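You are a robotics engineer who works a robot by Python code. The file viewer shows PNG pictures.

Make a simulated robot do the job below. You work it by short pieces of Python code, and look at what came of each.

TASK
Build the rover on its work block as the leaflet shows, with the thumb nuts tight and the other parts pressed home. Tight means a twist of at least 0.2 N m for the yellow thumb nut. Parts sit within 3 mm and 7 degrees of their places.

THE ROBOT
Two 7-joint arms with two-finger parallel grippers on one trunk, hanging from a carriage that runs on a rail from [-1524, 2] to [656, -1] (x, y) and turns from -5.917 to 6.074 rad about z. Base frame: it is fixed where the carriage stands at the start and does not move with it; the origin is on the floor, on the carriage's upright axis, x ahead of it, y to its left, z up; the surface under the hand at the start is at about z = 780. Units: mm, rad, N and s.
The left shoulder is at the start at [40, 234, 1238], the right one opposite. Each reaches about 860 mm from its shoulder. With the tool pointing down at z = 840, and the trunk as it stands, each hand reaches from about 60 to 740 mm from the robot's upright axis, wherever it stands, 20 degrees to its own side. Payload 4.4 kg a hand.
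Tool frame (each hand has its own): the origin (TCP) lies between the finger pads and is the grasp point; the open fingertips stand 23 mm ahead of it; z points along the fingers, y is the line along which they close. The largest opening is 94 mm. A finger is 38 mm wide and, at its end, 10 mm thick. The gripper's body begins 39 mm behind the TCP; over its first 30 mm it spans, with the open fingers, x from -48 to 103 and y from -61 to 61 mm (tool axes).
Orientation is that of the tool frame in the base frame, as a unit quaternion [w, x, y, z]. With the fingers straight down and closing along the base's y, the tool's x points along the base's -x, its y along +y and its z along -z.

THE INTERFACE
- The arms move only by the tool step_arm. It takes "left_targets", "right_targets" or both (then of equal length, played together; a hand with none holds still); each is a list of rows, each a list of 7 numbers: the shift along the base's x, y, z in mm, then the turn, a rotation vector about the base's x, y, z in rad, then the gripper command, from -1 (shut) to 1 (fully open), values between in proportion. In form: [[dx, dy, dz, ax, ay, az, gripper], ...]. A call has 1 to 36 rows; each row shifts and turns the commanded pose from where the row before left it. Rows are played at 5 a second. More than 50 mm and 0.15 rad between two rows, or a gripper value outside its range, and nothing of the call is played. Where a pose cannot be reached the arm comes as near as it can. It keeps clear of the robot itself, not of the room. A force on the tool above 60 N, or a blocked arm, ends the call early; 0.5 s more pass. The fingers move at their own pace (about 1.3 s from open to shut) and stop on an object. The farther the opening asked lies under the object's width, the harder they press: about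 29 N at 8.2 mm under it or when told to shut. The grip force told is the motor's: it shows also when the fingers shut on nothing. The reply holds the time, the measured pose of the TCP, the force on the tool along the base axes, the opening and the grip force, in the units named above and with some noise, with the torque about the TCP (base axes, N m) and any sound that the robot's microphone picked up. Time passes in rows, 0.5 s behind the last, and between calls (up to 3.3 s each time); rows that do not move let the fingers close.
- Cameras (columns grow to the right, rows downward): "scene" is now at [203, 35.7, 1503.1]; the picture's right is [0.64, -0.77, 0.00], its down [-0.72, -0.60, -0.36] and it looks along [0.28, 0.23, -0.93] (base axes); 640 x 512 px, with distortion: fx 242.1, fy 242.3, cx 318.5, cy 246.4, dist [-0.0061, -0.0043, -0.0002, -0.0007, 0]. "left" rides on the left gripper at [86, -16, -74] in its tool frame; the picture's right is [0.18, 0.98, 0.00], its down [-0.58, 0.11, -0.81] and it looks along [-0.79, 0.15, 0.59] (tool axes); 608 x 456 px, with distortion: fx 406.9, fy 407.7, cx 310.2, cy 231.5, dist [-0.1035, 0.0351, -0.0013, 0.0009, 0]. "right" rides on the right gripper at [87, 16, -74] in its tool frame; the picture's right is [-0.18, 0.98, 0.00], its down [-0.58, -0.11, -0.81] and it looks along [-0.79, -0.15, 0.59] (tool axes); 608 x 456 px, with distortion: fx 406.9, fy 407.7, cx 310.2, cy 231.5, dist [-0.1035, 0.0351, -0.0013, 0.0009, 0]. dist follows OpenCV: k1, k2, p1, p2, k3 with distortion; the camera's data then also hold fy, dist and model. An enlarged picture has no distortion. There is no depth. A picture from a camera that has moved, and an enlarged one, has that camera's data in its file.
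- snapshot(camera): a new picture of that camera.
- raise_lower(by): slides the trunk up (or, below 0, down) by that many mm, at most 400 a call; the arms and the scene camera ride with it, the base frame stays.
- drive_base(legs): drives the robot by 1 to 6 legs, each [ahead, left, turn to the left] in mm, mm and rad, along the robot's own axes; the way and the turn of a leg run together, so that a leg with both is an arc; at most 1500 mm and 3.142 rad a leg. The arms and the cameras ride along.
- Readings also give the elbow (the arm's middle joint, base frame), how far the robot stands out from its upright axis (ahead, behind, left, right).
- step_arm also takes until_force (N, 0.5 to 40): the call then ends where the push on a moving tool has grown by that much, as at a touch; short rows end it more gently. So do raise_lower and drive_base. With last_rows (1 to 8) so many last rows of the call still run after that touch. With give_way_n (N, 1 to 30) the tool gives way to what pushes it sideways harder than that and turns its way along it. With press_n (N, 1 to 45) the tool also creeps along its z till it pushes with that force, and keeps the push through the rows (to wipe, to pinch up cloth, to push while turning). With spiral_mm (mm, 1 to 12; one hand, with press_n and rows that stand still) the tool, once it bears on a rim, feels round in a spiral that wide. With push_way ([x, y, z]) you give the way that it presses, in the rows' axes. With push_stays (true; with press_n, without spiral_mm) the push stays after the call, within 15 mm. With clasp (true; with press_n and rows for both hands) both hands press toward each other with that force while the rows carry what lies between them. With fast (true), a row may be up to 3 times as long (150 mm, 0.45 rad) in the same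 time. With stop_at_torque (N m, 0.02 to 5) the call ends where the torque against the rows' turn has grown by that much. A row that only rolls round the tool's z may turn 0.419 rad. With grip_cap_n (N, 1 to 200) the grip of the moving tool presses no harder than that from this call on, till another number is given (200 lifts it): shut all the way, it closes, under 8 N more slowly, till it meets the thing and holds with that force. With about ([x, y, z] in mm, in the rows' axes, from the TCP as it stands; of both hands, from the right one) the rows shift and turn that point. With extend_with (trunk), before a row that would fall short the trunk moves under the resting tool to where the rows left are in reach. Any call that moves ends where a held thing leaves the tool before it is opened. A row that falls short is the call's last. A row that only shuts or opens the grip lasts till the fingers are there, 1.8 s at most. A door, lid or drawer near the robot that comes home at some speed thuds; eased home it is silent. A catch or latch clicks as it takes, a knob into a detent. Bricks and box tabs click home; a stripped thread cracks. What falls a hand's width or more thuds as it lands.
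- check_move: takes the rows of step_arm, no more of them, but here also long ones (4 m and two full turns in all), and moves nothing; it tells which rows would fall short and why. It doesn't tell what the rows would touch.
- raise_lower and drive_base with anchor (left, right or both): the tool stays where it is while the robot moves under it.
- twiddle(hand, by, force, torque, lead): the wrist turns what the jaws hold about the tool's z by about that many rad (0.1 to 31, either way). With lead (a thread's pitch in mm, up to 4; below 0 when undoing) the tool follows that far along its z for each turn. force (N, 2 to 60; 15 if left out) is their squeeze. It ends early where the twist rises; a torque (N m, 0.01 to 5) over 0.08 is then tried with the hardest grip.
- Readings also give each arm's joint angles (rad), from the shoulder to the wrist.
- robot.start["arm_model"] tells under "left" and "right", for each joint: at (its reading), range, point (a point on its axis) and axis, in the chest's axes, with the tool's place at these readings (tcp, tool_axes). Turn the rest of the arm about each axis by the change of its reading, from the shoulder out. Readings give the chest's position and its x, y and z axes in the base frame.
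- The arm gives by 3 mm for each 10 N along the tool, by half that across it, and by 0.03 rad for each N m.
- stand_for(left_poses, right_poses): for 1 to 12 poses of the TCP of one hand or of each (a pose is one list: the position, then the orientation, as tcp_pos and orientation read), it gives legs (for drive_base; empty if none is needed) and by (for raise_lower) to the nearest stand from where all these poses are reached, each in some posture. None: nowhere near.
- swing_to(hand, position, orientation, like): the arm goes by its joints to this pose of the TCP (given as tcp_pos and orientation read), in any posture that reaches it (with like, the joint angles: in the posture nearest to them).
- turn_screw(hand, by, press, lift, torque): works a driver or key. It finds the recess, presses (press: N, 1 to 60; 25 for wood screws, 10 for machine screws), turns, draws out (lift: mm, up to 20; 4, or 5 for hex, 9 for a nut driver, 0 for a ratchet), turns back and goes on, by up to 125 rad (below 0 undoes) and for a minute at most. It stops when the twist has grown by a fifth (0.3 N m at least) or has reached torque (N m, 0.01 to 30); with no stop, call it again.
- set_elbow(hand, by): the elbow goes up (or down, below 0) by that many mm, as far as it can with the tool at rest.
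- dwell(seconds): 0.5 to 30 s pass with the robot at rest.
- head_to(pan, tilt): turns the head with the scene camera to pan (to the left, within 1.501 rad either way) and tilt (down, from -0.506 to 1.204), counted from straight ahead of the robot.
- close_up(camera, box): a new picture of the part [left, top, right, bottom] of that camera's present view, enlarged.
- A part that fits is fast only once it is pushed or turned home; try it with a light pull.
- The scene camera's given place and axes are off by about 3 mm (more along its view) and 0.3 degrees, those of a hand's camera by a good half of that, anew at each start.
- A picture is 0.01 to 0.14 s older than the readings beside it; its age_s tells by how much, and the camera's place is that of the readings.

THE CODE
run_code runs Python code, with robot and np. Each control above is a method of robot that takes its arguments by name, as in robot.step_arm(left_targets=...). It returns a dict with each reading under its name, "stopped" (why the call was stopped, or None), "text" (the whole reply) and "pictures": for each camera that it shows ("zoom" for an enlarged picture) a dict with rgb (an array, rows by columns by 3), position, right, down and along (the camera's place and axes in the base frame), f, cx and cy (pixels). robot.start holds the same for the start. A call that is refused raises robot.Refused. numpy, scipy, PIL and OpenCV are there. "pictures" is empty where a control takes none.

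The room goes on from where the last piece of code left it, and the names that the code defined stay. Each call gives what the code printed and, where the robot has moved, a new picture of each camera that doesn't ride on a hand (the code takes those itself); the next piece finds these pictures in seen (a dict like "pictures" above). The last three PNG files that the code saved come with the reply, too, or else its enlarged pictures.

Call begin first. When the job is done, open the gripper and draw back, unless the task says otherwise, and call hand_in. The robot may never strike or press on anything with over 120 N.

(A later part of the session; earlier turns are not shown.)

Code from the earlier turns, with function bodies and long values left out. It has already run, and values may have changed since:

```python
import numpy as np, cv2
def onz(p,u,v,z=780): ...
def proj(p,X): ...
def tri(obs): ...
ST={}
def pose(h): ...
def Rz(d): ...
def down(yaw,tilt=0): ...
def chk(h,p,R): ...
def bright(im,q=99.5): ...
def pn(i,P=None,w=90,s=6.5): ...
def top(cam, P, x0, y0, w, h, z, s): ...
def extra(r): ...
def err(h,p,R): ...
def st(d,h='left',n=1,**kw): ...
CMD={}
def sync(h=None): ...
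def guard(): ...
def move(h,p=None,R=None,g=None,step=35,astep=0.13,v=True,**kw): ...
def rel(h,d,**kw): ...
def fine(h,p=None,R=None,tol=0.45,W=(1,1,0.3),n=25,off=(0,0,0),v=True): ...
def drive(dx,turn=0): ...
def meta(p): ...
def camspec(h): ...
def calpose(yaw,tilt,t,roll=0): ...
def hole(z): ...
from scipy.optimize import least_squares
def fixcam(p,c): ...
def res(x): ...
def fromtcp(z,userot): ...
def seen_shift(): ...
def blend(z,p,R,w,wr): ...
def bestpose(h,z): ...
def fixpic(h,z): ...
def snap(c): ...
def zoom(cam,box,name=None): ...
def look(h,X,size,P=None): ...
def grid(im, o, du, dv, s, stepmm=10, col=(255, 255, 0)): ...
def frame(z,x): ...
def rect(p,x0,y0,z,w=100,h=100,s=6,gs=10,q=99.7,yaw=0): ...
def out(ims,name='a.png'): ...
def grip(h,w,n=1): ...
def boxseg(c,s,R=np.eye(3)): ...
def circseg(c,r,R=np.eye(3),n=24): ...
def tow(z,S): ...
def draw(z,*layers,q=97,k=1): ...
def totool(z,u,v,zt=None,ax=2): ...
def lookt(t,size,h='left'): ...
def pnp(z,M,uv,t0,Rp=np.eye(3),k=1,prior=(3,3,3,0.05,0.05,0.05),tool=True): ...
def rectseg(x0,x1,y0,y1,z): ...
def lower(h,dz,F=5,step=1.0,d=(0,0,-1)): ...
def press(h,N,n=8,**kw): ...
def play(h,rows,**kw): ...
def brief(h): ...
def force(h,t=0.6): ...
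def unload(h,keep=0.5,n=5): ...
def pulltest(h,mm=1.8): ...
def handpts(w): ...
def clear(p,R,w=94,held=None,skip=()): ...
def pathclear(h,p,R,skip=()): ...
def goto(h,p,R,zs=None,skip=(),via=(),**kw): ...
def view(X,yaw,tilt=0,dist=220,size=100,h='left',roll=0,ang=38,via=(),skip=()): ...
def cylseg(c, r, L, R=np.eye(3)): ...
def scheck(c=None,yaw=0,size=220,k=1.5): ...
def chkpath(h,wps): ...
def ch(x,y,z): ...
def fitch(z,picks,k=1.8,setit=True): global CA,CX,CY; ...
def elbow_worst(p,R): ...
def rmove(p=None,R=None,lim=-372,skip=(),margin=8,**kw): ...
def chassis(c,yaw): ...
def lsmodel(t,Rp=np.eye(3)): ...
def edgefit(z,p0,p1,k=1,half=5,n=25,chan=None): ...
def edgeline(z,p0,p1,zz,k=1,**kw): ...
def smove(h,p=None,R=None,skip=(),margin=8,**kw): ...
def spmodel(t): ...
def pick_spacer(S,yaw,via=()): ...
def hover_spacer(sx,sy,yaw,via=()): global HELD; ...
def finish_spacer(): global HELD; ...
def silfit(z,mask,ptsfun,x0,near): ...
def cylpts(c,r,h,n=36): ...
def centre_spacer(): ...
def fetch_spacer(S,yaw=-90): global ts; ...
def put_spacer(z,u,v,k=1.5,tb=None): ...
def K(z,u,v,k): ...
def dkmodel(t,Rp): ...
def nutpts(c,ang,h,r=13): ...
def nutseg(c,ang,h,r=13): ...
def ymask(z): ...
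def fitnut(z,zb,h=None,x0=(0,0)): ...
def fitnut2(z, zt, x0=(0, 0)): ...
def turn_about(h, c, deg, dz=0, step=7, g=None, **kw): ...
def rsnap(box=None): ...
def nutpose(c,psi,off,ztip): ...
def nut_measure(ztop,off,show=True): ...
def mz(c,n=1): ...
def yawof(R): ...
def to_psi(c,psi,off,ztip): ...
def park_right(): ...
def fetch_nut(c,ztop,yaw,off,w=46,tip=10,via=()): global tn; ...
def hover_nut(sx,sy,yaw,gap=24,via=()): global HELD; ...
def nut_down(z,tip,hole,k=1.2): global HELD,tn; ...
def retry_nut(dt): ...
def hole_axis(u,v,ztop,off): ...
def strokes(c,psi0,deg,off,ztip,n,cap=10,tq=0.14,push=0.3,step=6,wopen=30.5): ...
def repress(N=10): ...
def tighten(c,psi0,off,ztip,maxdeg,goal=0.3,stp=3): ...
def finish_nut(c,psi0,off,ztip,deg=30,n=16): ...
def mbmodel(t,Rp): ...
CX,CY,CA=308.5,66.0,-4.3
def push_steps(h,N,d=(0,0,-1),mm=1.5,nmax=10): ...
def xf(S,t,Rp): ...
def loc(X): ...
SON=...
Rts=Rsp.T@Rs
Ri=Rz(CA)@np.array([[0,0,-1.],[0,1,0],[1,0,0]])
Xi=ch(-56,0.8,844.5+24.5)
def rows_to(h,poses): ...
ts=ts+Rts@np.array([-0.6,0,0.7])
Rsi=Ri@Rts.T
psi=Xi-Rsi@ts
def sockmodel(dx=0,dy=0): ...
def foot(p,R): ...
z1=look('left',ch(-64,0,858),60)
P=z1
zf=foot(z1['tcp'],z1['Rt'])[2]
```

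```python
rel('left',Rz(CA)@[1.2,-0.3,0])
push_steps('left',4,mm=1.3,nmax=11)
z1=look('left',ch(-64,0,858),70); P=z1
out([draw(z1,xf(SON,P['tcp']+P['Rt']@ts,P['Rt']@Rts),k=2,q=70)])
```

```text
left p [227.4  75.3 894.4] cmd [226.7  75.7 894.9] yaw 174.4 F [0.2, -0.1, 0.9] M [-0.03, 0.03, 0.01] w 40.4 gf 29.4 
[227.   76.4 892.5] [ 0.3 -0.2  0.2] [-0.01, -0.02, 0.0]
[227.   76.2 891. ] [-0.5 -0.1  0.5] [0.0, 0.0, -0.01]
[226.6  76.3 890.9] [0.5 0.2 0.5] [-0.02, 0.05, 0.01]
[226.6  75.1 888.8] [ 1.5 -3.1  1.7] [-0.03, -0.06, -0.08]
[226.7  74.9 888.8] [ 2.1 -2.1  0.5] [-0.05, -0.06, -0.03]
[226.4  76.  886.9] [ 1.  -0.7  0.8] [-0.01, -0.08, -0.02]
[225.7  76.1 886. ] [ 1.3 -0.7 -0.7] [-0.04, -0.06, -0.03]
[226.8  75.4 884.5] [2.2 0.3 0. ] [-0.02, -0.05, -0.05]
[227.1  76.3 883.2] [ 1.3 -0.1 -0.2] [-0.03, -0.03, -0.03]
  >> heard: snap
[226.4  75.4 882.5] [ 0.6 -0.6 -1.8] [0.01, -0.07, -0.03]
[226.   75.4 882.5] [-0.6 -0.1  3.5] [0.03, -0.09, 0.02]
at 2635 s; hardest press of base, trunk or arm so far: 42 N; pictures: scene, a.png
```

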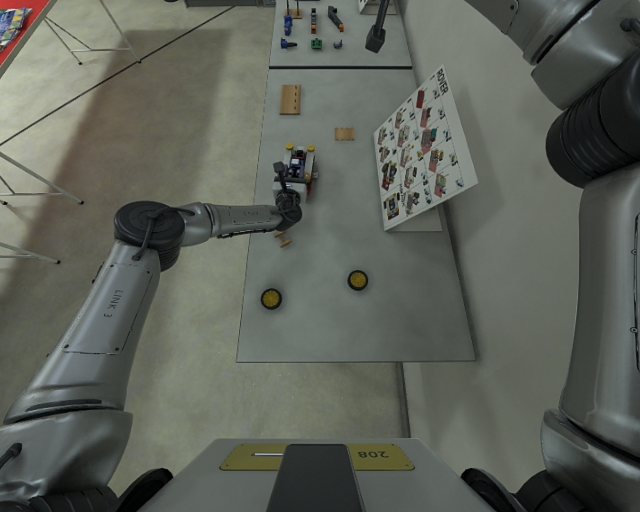

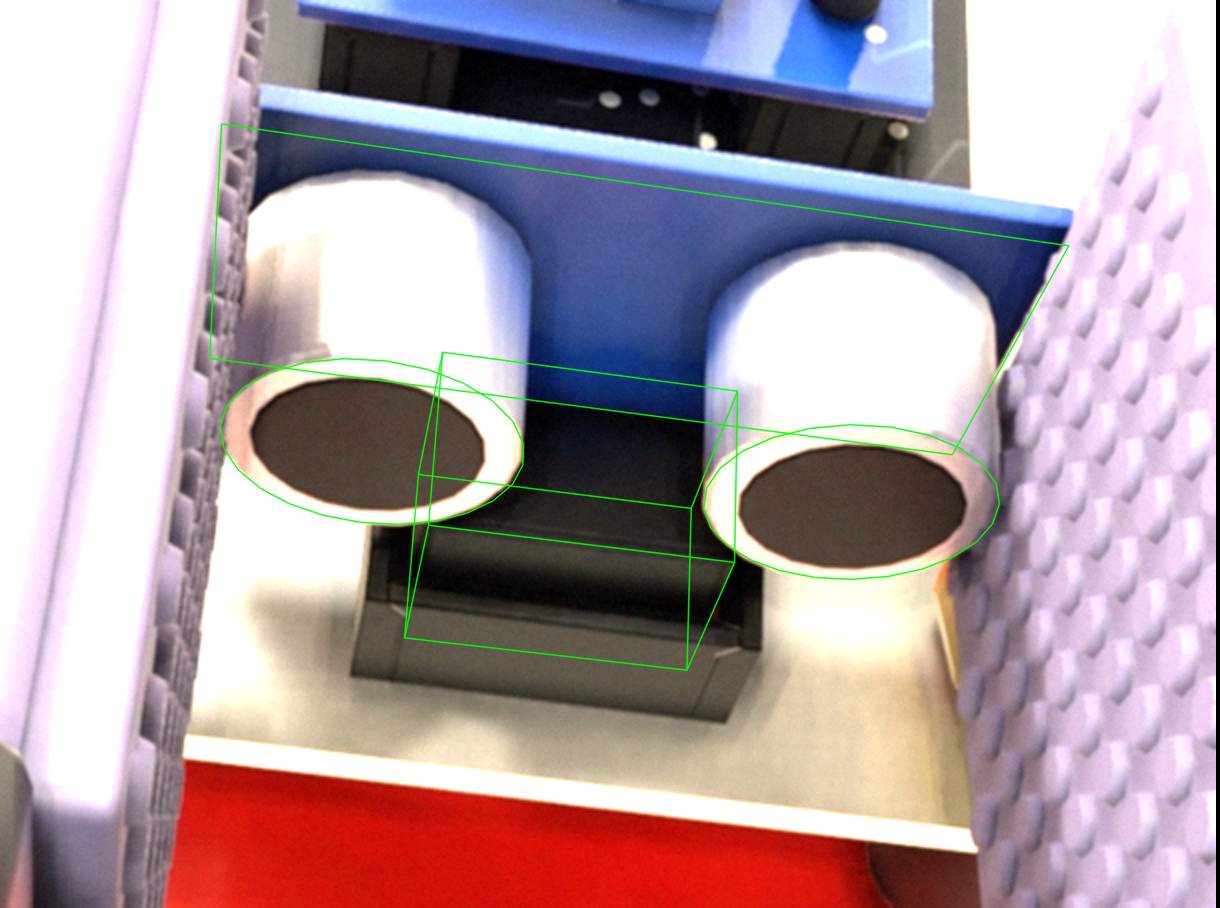

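```python
push_steps('left',8,mm=0.6,nmax=3)
unload('left',keep=0)
play('left',[[0,0,0.3,0,0,0,-1]]*3); print(force('left'),pose('left')[0]); play('left',[[0,0,-0.9,0,0,0,-1]])
grip('left',56); HELD=None
d=-Rsi[:,2]*25+np.array([0,0,10]); rel('left',d,step=8,until_force=4)
rel('left',[-10,0,60],step=15)
z1=look('left',ch(-50,0,858),130); P=z1
out([draw(z1,xf(SON,Xi,Ri),k=2,q=90)])
```

```text
[225.9  75.4 882.4] [-2.2  0.4  4.4] [0.03, -0.09, 0.02]
[226.   75.4 882.4] [-2.3  1.   4.8] [0.01, -0.08, 0.01]
[225.9  75.5 882.3] [-2.9 -0.9  7.5] [0.02, -0.14, 0.02]
left p [225.4  75.6 881.6] cmd [225.4  75.8 881.3] yaw 174.4 F [-0.8, 0.1, 3.6] M [0.03, -0.11, 0.0] w 40.4 gf 29.2 
[-0.1 -0.2 -0.7] [225.4  75.5 881.7]
left p [226.1  76.3 880.8] cmd [225.7  76.  881.1] yaw 174.4 F [0.1, -0.1, -0.6] M [-0.02, -0.01, -0.01] w 55.5 gf 0.0 
left p [200.9  76.4 896.4] cmd [201.1  77.9 895.7] yaw 174.6 F [0.2, -0.2, -0.1] M [0.02, 0.0, -0.02] w 55.5 gf 0.1 
left p [191.1  79.5 958.1] cmd [191.1  78.3 956.3] yaw 174.6 F [0.6, 0.2, 0.3] M [0.03, -0.04, -0.01] w 55.5 gf 0.1
at 2648 s; hardest press of base, trunk or arm so far: 42 N; pictures: scene, a.png
```

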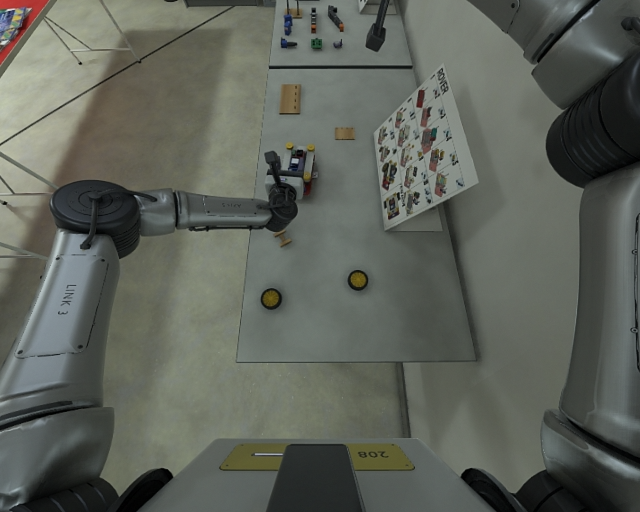

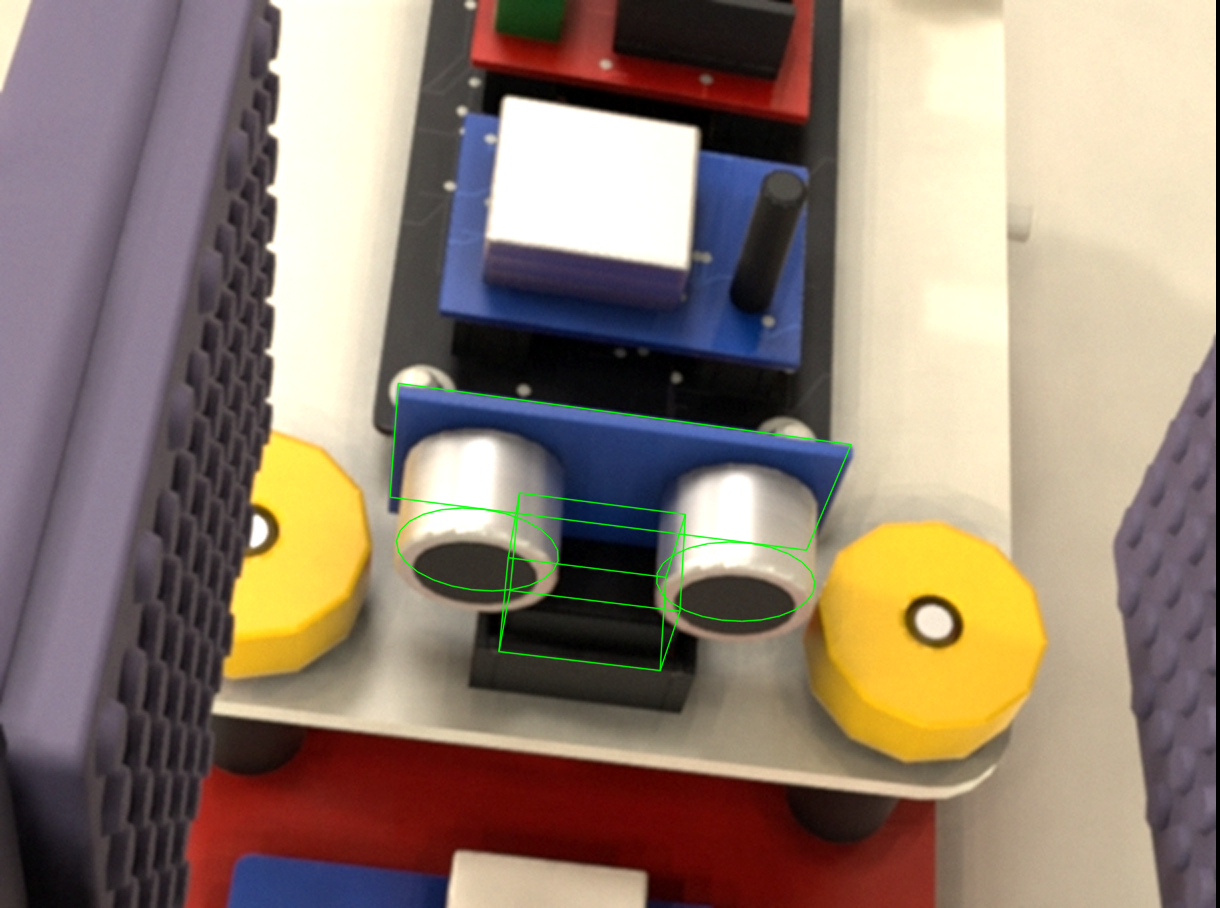

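```python
grip('left',90)
smove('left',[150,120,1000],down(-170,30))
smove('left',[180,200,1000],down(-96,0))
drive(250)
Xsh=ch(26,58,820)
zsh=view(Xsh,-90+CA,-45,dist=230,size=50,ang=28)
zsw=look('left',ch(0,40,835),190)
out([draw(zsh,k=1.5,q=90),draw(zsw,k=1.5,q=90)])
brief('left')
```

```text
left p [191.3  79.8 956.2] cmd [191.1  78.6 956.3] yaw 174.3 F [-0.8, 0.1, -0.3] M [0.0, 0.02, 0.03] w 89.6 gf 0.0 
left p [ 150.4  120.9 1001.9] cmd [ 150.1  120.2 1000.3] yaw -170.4 F [0.4, -0.2, -0.8] M [0.03, -0.01, 0.01] w 89.6 gf 0.0 
left p [181.  201.2 999.6] cmd [180.2 200.2 999.9] yaw -96.0 F [-0.4, -0.7, -0.1] M [-0.02, -0.03, -0.04] w 89.6 gf 0.0 
robot [-220.9, 0.3, 1244.7] [-221.6, 2.8, -0.003] [820.0, 94.0, 457.0, 368.0] None
left p [347.9 224.3 896.8] cmd [347.9 225.3 897.2] yaw -96.1 F [0.1, -0.1, -0.4] M [0.02, 0.01, -0.02] w 89.6 gf 0.1
at 2659 s; hardest press of base, trunk or arm so far: 42 N; pictures: scene, a.png
```

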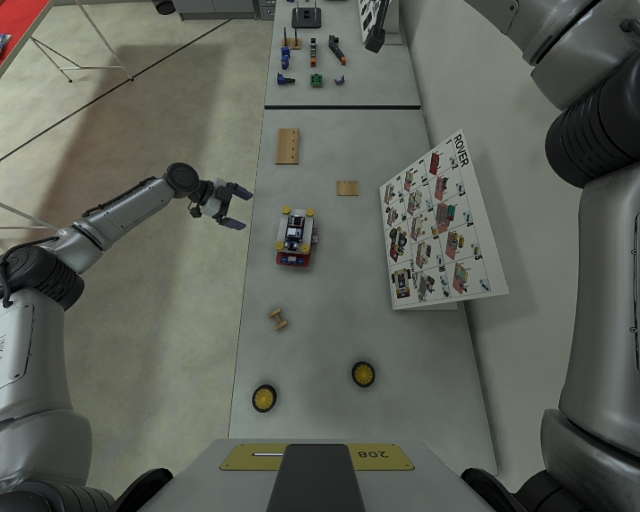

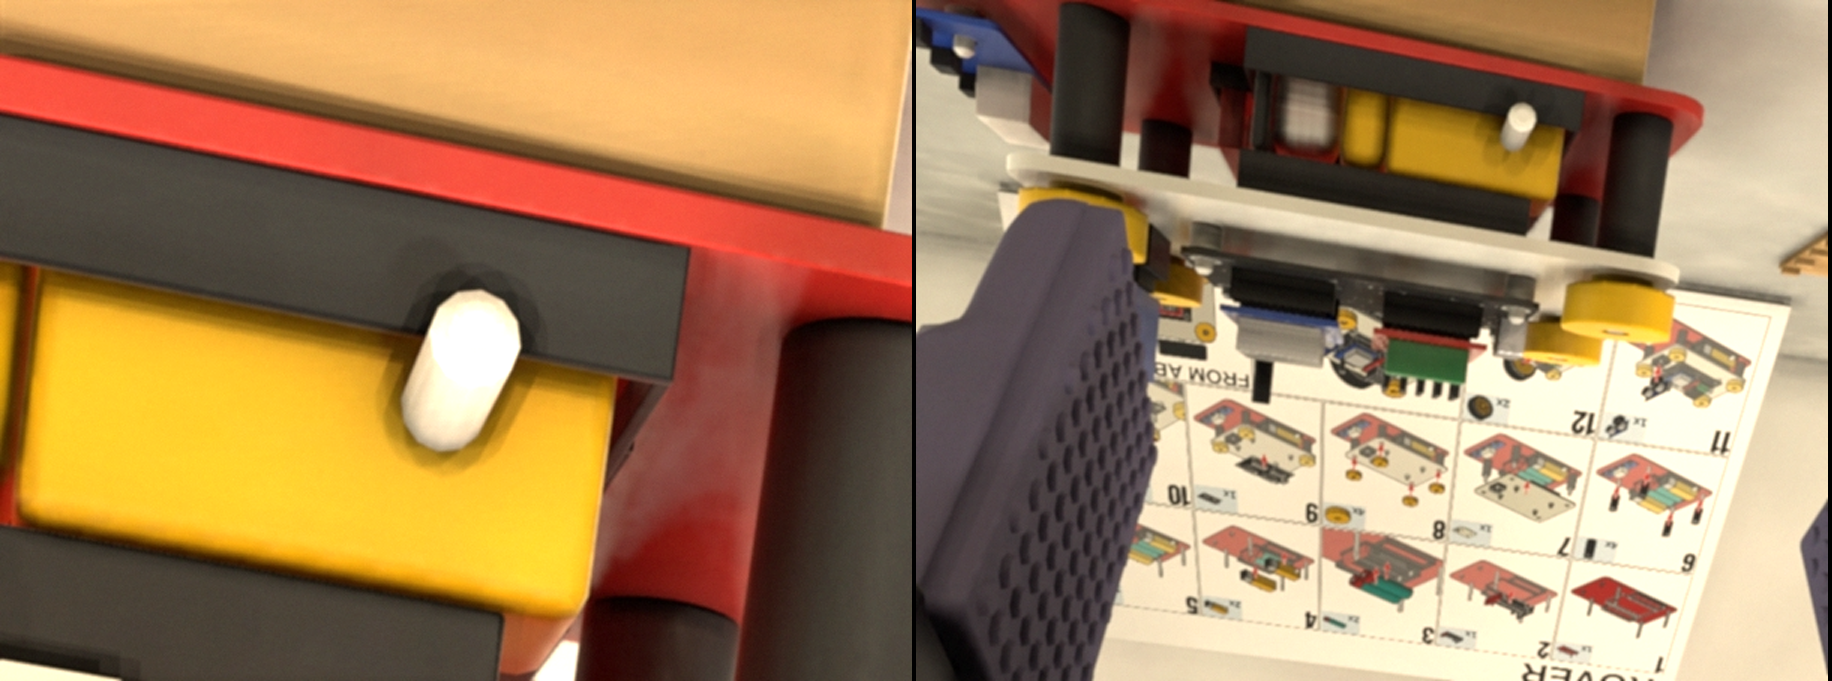

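```python
smove('left',CMD['left']['p']+[0,-60,90],down(-96,-45))
P=snap('left')
out([draw(P,k=2)])
```

```text
left p [347.4 165.6 988.4] cmd [347.7 165.4 987.7] yaw -95.9 F [1.0, -0.2, -0.3] M [0.0, 0.02, -0.01] w 89.6 gf 0.0
at 2661 s; hardest press of base, trunk or arm so far: 42 N; pictures: scene, a.png
```

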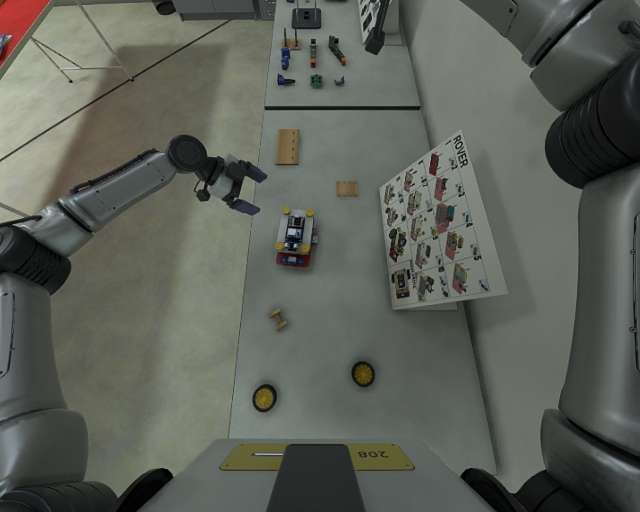

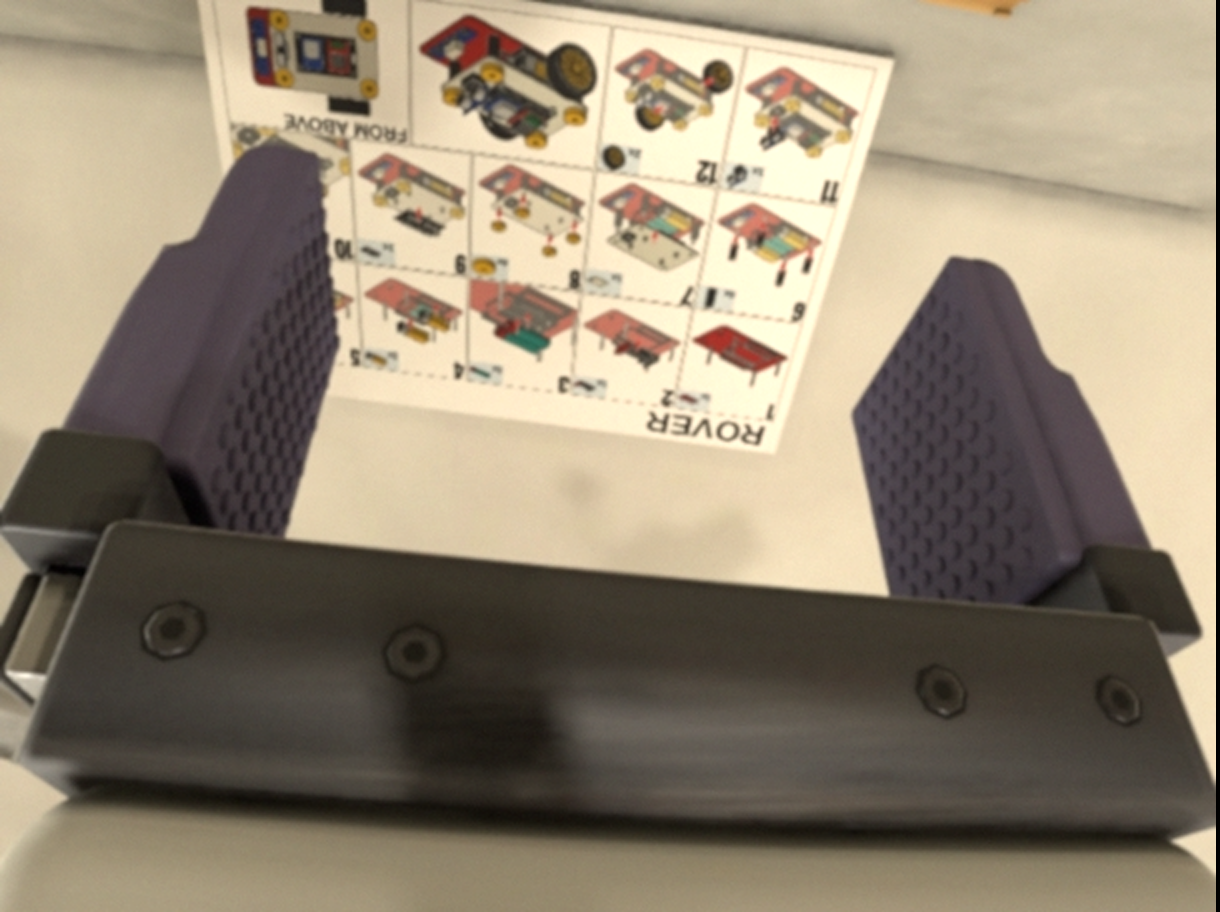

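```python
ims=[]
for box in ([295,10,385,90],[205,0,305,80],[110,0,210,75]):
    z=zoom('left',box); ims.append(np.ascontiguousarray(bright(z['rgb'],97)[::-1,::-1]))
out(ims)
```

```text
at 2661 s; hardest press of base, trunk or arm so far: 42 N; pictures: a.png
```

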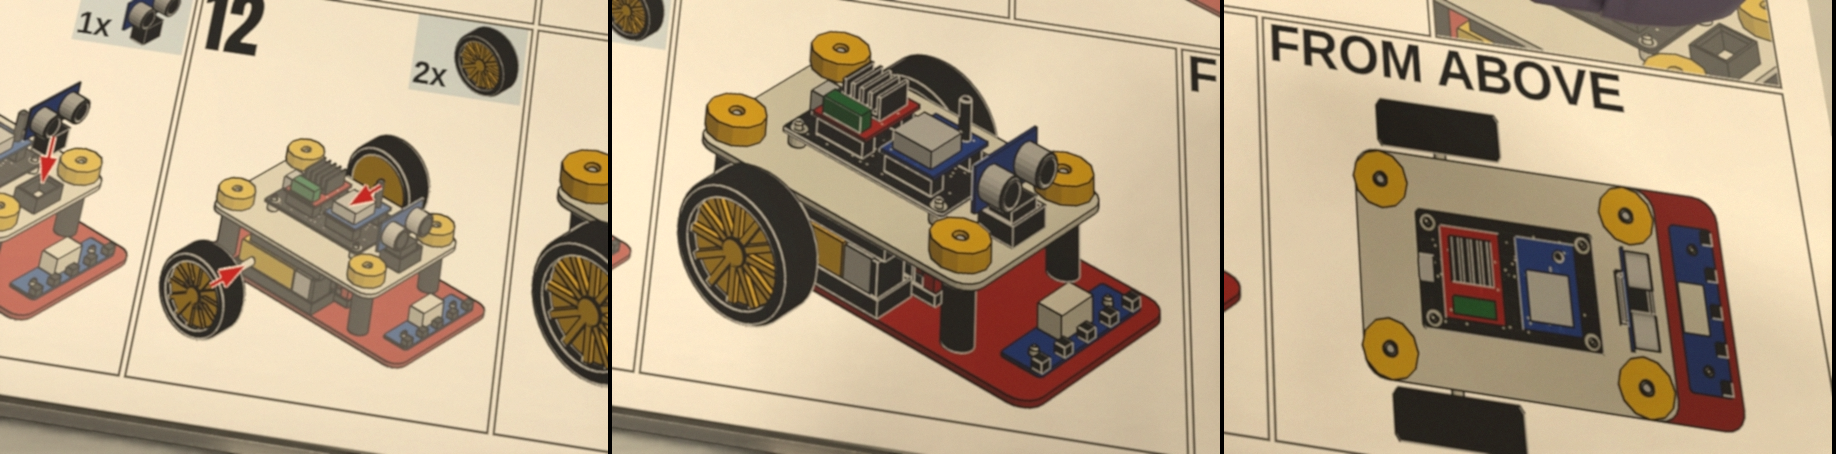

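```python
smove('left',[330,150,990],down(-60,-10))
XR=ch(26,56,820); XL=ch(26,-56,820)
zR1=view(XR,CA,0,dist=230,size=50,ang=30)
zL1=view(ch(26,-70,820),CA,0,dist=230,size=60,ang=30); zL1=look('left',XL,50)
smove('left',[330,20,990],down(-90,0))
zL2=view(ch(26,-85,820),CA-180,0,dist=230,size=60,ang=30); zL2=look('left',XL,50)
zR2=view(XR,CA-180,0,dist=230,size=50,ang=30)
out([draw(z,q=95) for z in (zR1,zR2)],'a.png'); out([draw(z,q=95) for z in (zL1,zL2)],'b.png')
```

```text
left p [328.9 151.2 987.7] cmd [329.7 150.3 989.4] yaw -60.1 F [0.7, 0.0, 0.2] M [0.0, 0.03, 0.01] w 89.6 gf 0.1 
left p [329.1  20.7 988.3] cmd [329.8  20.1 989.7] yaw -90.0 F [0.4, 0.0, 0.2] M [0.02, -0.01, 0.03] w 89.6 gf 0.0
at 2675 s; hardest press of base, trunk or arm so far: 42 N; pictures: scene, a.png, b.png
```

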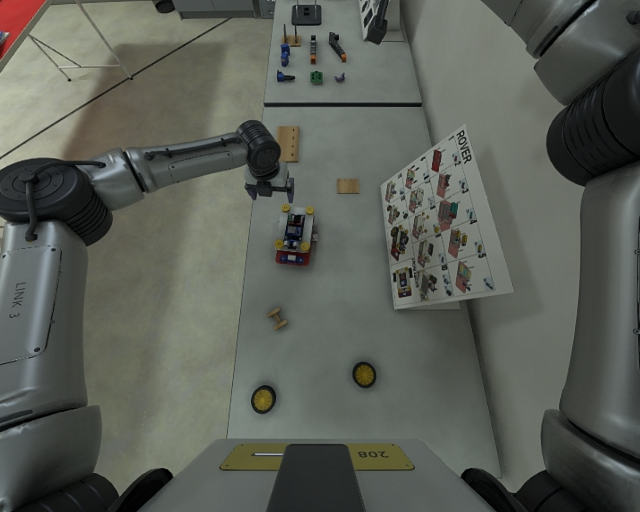

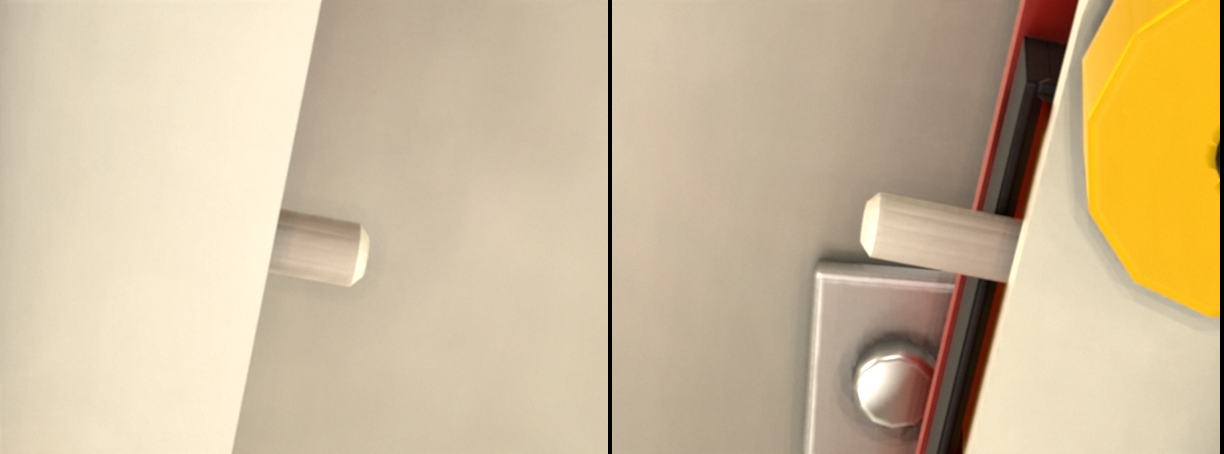

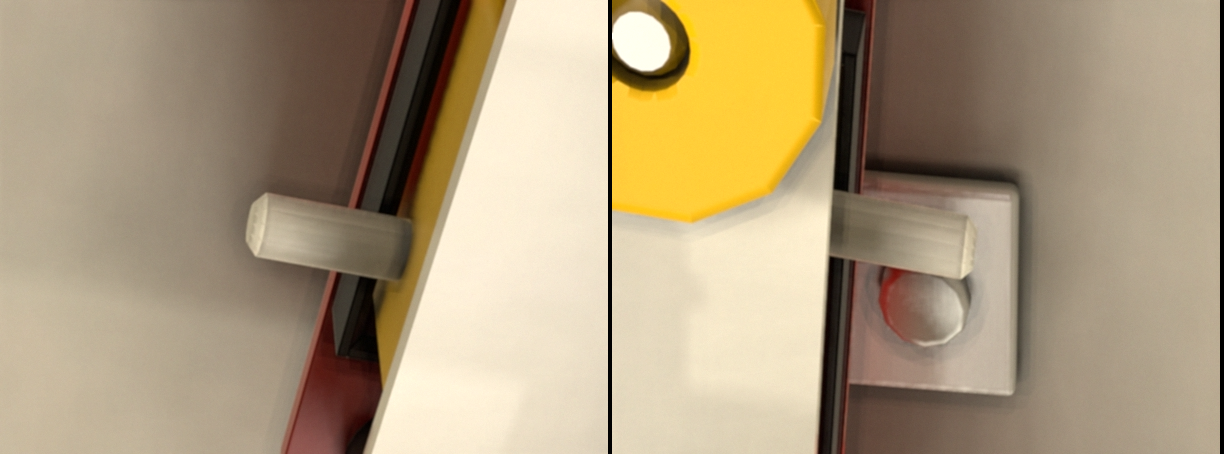

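```python
SR,e=tri([(zR1,355.5,255),(zR2,265.5,224.5)]); print(SR,loc(SR),e)
SR2,e=tri([(zR1,365,256),(zR2,254,223),K(zsh,480,330,1.5)]); print(SR2,loc(SR2),e)
SL,e=tri([(zL1,264,225),(zL2,353,246)]); print(SL,loc(SL),e)
print('base L',loc(onz(zL1,406,249,SL[2])),'axis',np.degrees(np.arctan2(*(SR-SL)[:2])))
print('tab',[loc(onz(zL2,u-612,v,783)).round(1) for u,v in [(1018,186),(1014,392),(925,310)]],[loc(onz(zR2,u-612,v,783)).round(1) for u,v in [(818,262),(893,388)]])
smove('left',[300,130,1010],down(-90,0))
smove('left',[230,130,1010],down(0,0))
drive(-330)
Xw=np.array([-141,141,795.])
zw1=view(Xw,0,0,dist=200,size=100,ang=25)
zw2=view(Xw,-90,0,dist=200,size=100,ang=45)
out([draw(zw1,k=1.5),draw(zw2,k=1.5)])
```

```text
[341.751 123.38  821.569] [ 26.67   60.313 821.569] [0.59, 0.59]
[341.938 124.449 820.507] [ 26.747  61.395 820.507] [0.6, 0.86, 0.58]
[328.516   3.851 820.591] [ 25.72  -59.943 820.591] [0.23, 0.23]
base L [ 25.622 -46.233 820.591] axis 6.318042876873763
tab [array([ 12.3, -64.7, 783. ]), array([-11.7, -66.9, 783. ]), array([ -3.5, -56.1, 783. ])] [array([ -0.3,  61.9, 783. ]), array([-13.9,  51.1, 783. ])]
left p [ 299.  130. 1009.] cmd [ 299.8  130.  1009.8] yaw -90.0 F [-0.5, 0.1, 0.2] M [0.01, 0.01, -0.01] w 89.6 gf 0.0 
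left p [ 229.4  129.4 1009.7] cmd [ 229.9  129.9 1010. ] yaw -0.0 F [-0.1, -0.3, -0.2] M [0.01, 0.03, -0.01] w 89.6 gf 0.1 
robot [-550.6, 1.6, 1245.6] [-549.7, -3.1, -0.002] [819.0, 94.0, 509.0, 368.0] None
  off by [1.896 0.902 4.1  ]
at 2690 s; hardest press of base, trunk or arm so far: 42 N; pictures: scene, a.png
```

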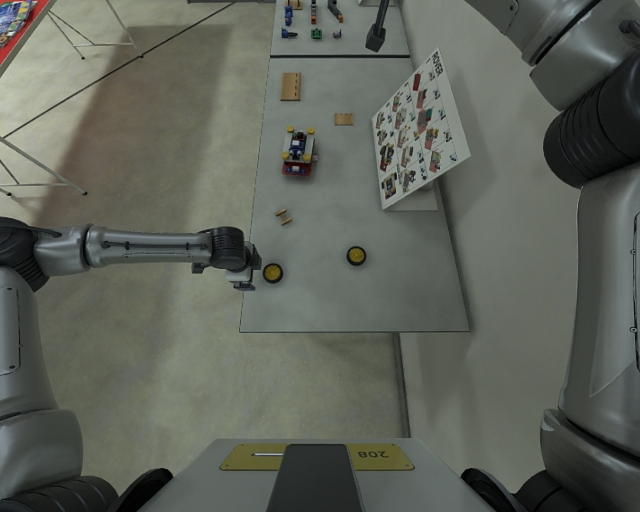

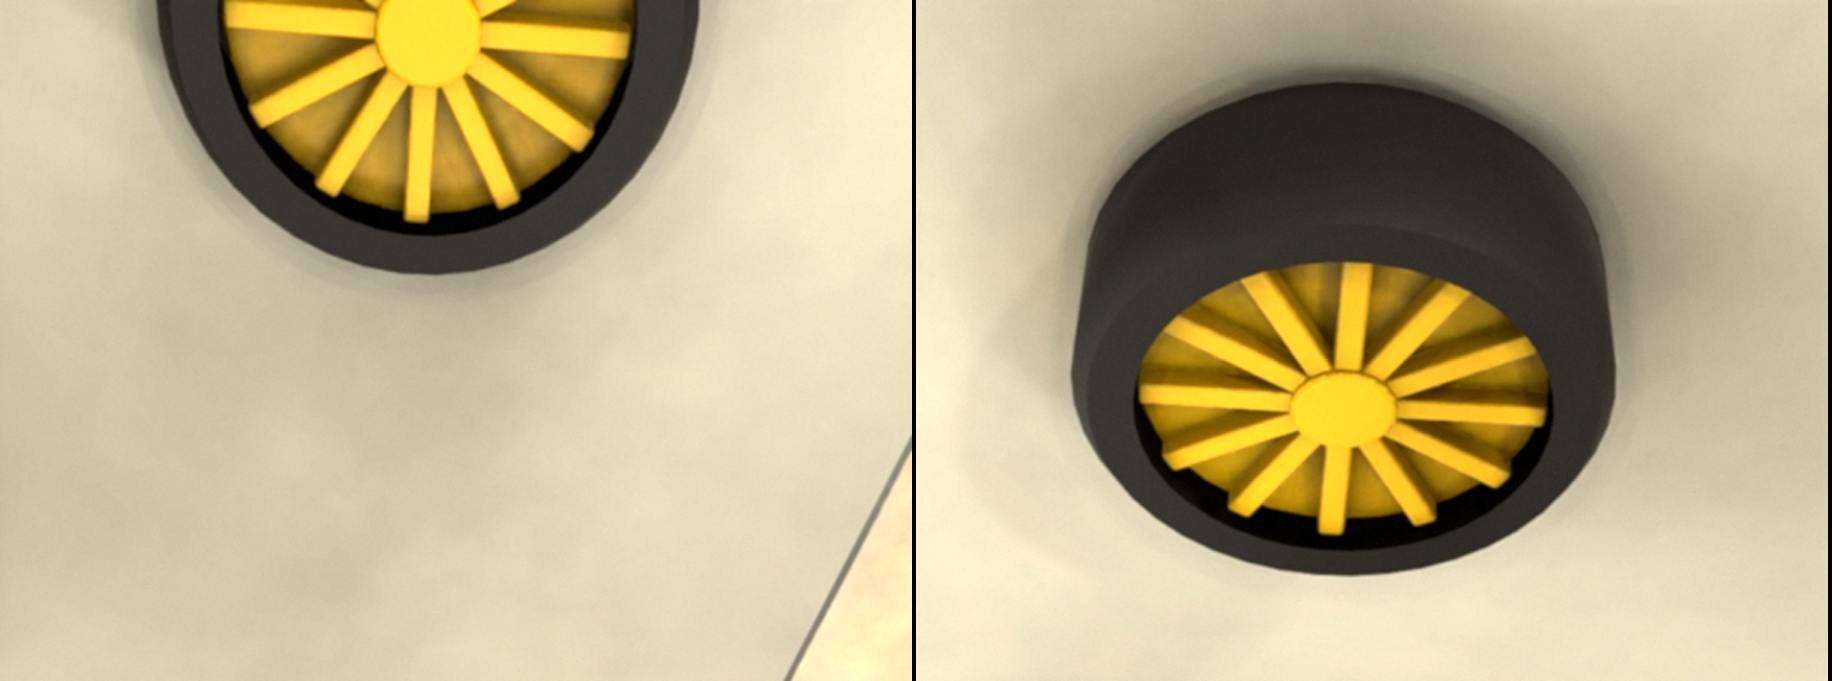

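```python
zw3=view(Xw,0,0,dist=200,size=100,ang=45)
H1,e=tri([K(zw1,428,35,1.5),K(zw2,1343-916,409,1.5)]); print(H1,e)
def wheel(c,R,r=32.5,w=25,ri=24.5,hub=22):
    S=circseg([0,0,2],r,n=48)+circseg([0,0,w-2],r,n=48)+circseg([0,0,w],ri,n=48)+circseg([0,0,hub],6.3)
    return xf(S,c,R)
c0=np.array([H1[0],H1[1],780])
out([draw(z,wheel(c0,np.eye(3),hub=H1[2]-780),k=1.5,q=70) for z in (zw3,zw2)])
```

```text
[-144.101  136.949  801.035] [0.64, 0.64]
at 2696 s; hardest press of base, trunk or arm so far: 42 N; pictures: scene, a.png
```

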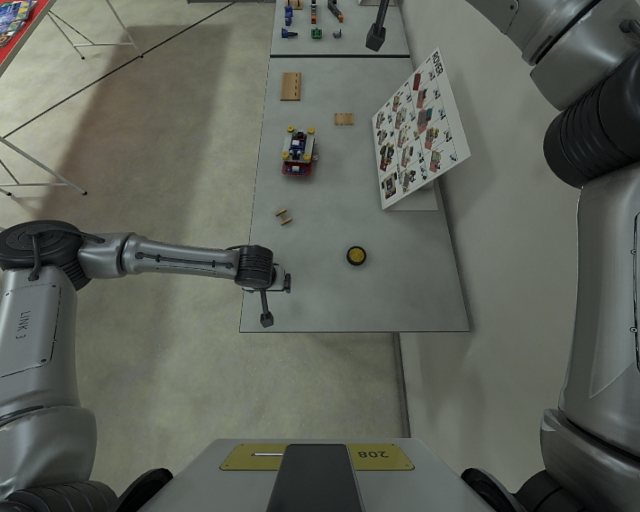

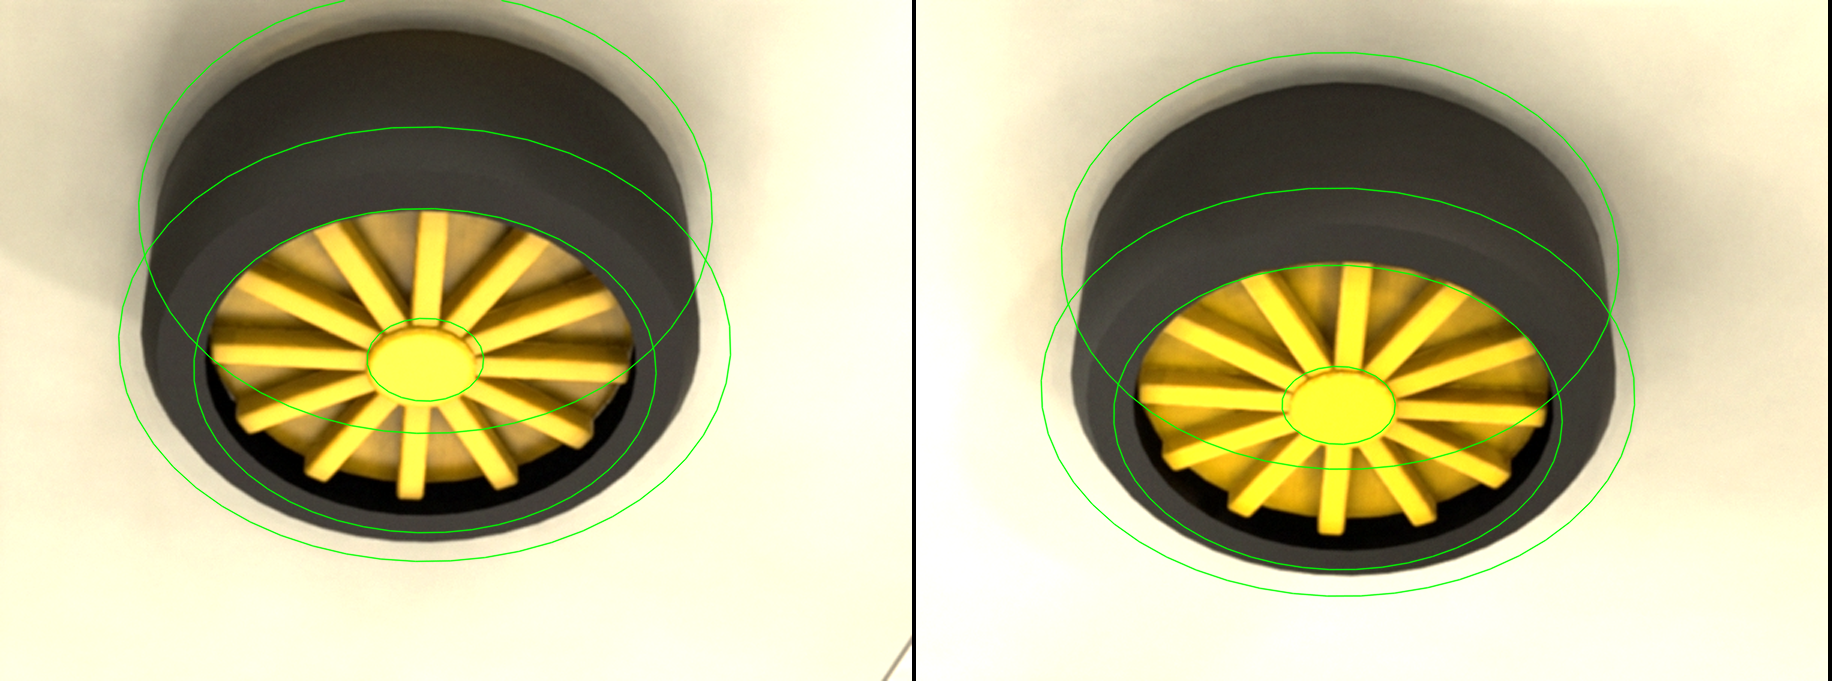

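```python
from scipy import ndimage as ndi
def tyre_mask(z,thr=0.45):
    g=z['rgb'].astype(float).mean(2); g=cv2.GaussianBlur(g,(0,0),0.8)
    lo=np.percentile(g,10); hi=np.percentile(g,70)
    m=g<lo+thr*(hi-lo)*0.6
    lab,n=ndi.label(m); k=np.argmax(np.bincount(lab.ravel())[1:])+1
    return ndi.binary_fill_holes(lab==k),lab==k
def supp(uv,dirs): return (uv@dirs.T).max(0)
dirs=np.array([[np.cos(a),np.sin(a)] for a in np.linspace(0,2*np.pi,48,endpoint=False)])
th=np.linspace(0,2*np.pi,96,endpoint=False)
def ring(r,z): return np.stack([r*np.cos(th),r*np.sin(th),np.full_like(th,z)],1)
def tyrepts(r,w,c=2.): return np.vstack([ring(r-c,0),ring(r,c),ring(r,w-c),ring(r-c,w)])
obs=[]
for z in (zw2,zw3):
    m,m0=tyre_mask(z); yy,xx=np.nonzero(m); obs.append((z,supp(np.stack([xx,yy],1).astype(float),dirs)+0.5))
def f(x): return np.concatenate([supp(proj(z,tyrepts(x[2],x[3],x[4])+[x[0],x[1],780]),dirs)-s for z,s in obs])
s=least_squares(f,[-144,137,30,22,2]); print(s.x,s.fun.std())
for z,sp in obs:
    s1=least_squares(lambda x:supp(proj(z,tyrepts(x[2],x[3],x[4])+[x[0],x[1],780]),dirs)-sp,s.x); print(s1.x,s1.fun.std())
wc=np.array([s.x[0],s.x[1],780])
def wheel(c,R,r=30,w=22,ri=23,hub=20.5):
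    S=circseg([0,0,2],r,n=48)+circseg([0,0,w-2],r,n=48)+circseg([0,0,w],ri,n=48)+circseg([0,0,hub],6)
    return xf(S,c,R)
out([draw(z,wheel(wc,np.eye(3)),k=1.5,q=70) for z in (zw3,zw2)])
```

```text
[-143.285  136.407   29.979   21.983    1.439] 1.6028383754189648
[-143.778  139.063   29.434   26.92     4.227] 1.245733668594899
[-146.797  135.795   29.284   29.428    5.636] 1.5466059330688873
at 2696 s; hardest press of base, trunk or arm so far: 42 N; pictures: a.png
```

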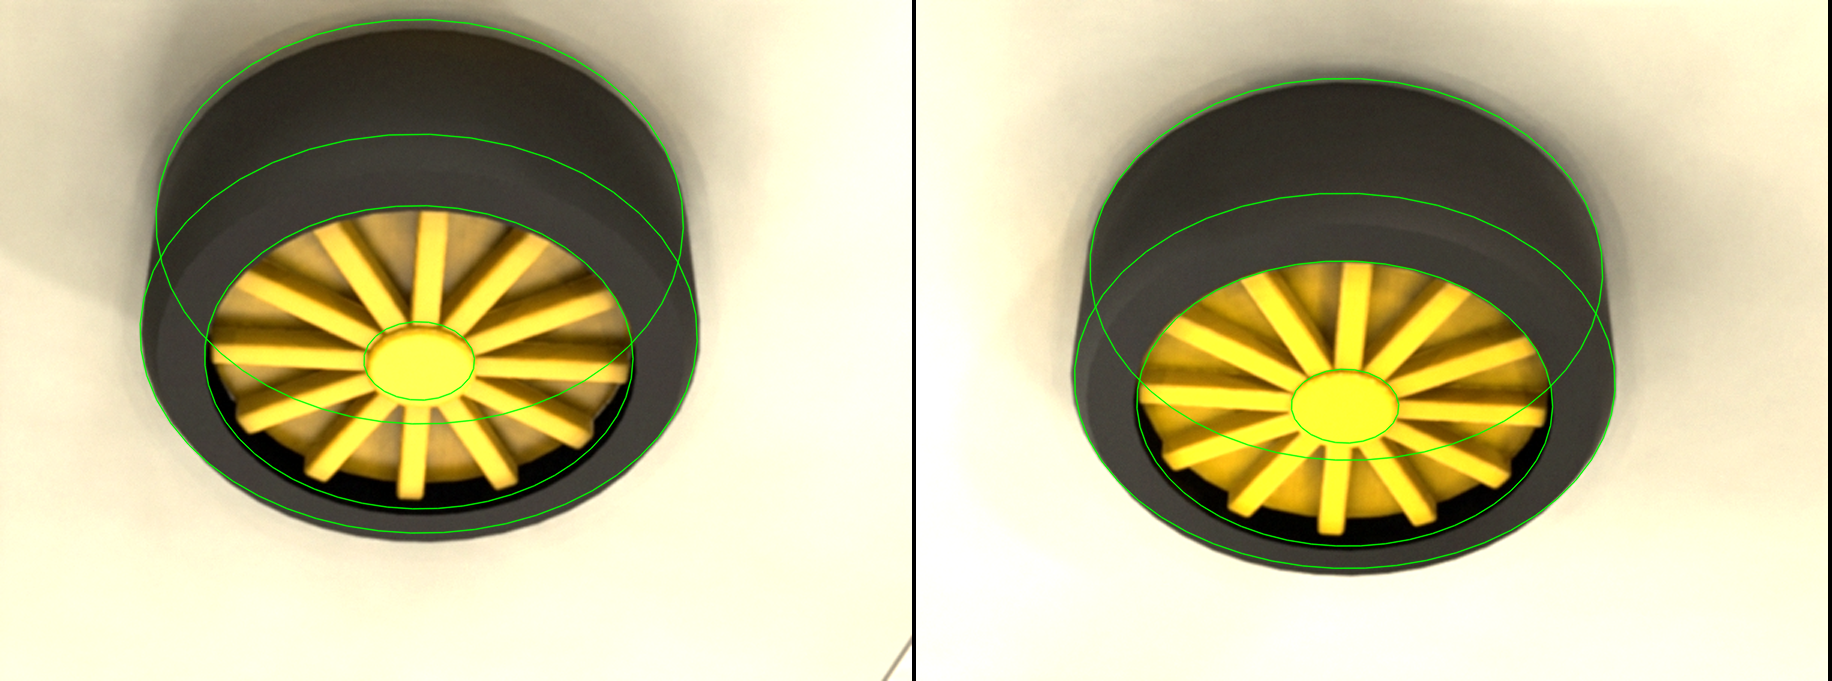

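```python
wc=np.array([-143.1,136.4,780]); TH=37
Rwp=down(0,-TH)
pwp=wc+np.array([-4,0,1.5])-Rwp@[19,0,23]; print(pwp)
tw=Rwp.T@(wc-pwp); aw=Rwp.T@np.array([0,0,-1.]); print(tw,aw)
CA=-6.1
Rwf=down(90+CA,90-TH); print(Rwf@aw)
pwf=ch(26.5,52,820.7)-Rwf@tw; print(pwf)
rx=ST['robot x, y, heading'][0]
for RX in(-250,-170,-100):
    sh=np.array([rx-RX,0,0])
    print(RX); chkpath('left',[(pwp+[0,0,100],Rwp),(pwp,Rwp),(pwp+[0,0,170],Rwp),(np.array([250,190,980])+sh,down(45,20)),(pwf+[0,40,120]+sh,Rwf),(pwf+[0,30,0]+sh,Rwf),(pwf+sh,Rwf)])
```

```text
[-145.768  136.4    811.303]
[16.708  0.    26.605] [0.602 0.    0.799]
[-0.106 -0.994 -0.   ]
[344.259 146.124 823.368]
-250
every row is in reach
-170
every row is in reach
-100
every row is in reach
at 2696 s; hardest press of base, trunk or arm so far: 42 N; pictures: scene
```

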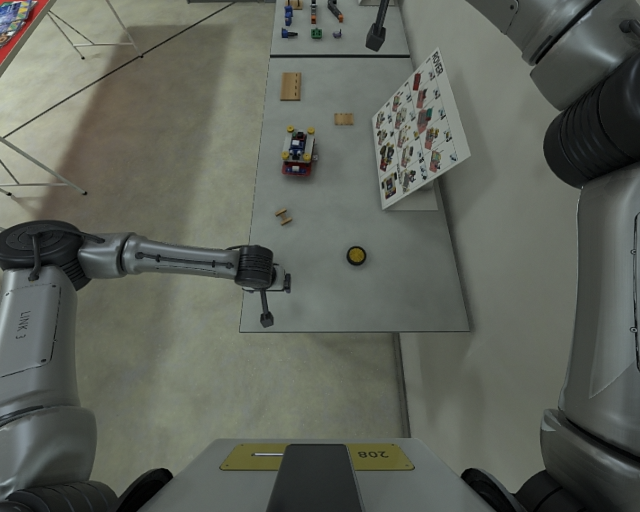

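```python
Rbk=down(90+CA,-10); pbk=ch(26,-49,804)-Rbk@[-19,0,23]; print(pbk)
Rwl=down(-90+CA,90-TH); pwl=ch(25.7,-52,820.7)-Rwl@tw; print(pwl)
def leafd(X): return (X[1]+219)*0.82+(X[2]-788)*0.574
for RX in(-280,-250,-200,-150):
    sh=np.array([rx-RX,0,0])
    print(RX,np.round(elbow_worst(pbk+sh,Rbk)),np.round(elbow_worst(pbk+sh+[0,-20,130],Rbk)),np.round(elbow_worst(pwl+sh,Rwl)),np.round(elbow_worst(pwl+sh+[0,-30,0],Rwl)),np.round(elbow_worst(pwl+sh+[0,-30,120],Rwl)),leafd(pwl+[0,-30,0]-162*Rwl[:,2]))
    p0=np.array([RX+684,-110,1290])+sh
    chkpath('right',[(np.array([RX+640,-40,1150])+sh,down(0,-25)),(pbk+sh+[0,0,200],Rbk),(pbk+sh,Rbk)])
    chkpath('right',[(np.array([RX+640,-40,1150])+sh,down(0,-25)),(pwl+sh+[0,-20,200],down(-50,20)),(pwl+sh+[0,-30,100],Rwl),(pwl+sh+[0,-30,0],Rwl),(pwl+sh,Rwl)])
print(ST['right_joint angles'],[j['range'] for j in robot.start['arm_model']['right']['joints']] if 'joints' in robot.start['arm_model']['right'] else robot.start['arm_model']['right'])
```

```text
[327.29   -7.953 823.351]
[325.759 -19.454 823.368]
-280 [-251.  652.] [-306.  606.] [-326.  645.] [-347.  641.] [-392.  591.] 109.8005855333854
every row is in reach
every row is in reach
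-250 [-277.  626.] [-325.  579.] [-352.  619.] [-372.  616.] [-412.  563.] 109.8005855333854
every row is in reach
every row is in reach
-200 [-308.  584.] [-349.  533.] [-384.  577.] [-405.  574.] [-438.  517.] 109.8005855333854
every row is in reach
every row is in reach
-150 [-330.  543.] [-367.  488.] [-409.  537.] [-430.  533.] [-459.  471.] 109.8005855333854
every row is in reach
every row is in reach
[1.871, 0.23, -1.714, 0.918, 1.246, -1.03, 0.813] {'at': [1.36258, 0.34261, -1.02573, 1.46625, 1.30167, -2.00992, 1.00845], 'range': [[-1.15192, 2.96706], [-0.40143, 2.56563], [-2.56563, 2.56563], [0.03491, 2.51327], [-2.86234, 2.86234], [-2.00713, 2.00713], [-3.00197, 3.00197]], 'point': [[40.0, -161.4, 0.0], [40.0, -234.4, 0.0], [143.5, -272.1, -21.9], [397.2, -335.0, -58.9], [474.9, -268.3, -22.1], [581.6, -98.8, 72.0], [581.6, -98.8, 17.0]], 'axis': [[0.0, -1.0, 0.0], [-0.2067, 0.0, -0.9784], [0.9215, -0.336, -0.1947], [0.0063, -0.4884, 0.8726], [0.4823, 0.7659, 0.4252], [0.8461, -0.533, 0.0003], [0.0002, -0.0002, -1.0]], 'slides': [False, False, False, False, False, False, False], 'tcp': [581.7, -98.8, -90.0], 'tool_axes': [[-1.0, -0.0002, -0.0002], [-0.0002, 1.0, -0.0002], [0.0002, -0.0002, -1.0]]}
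at 2696 s; hardest press of base, trunk or arm so far: 42 N; pictures: scene
```

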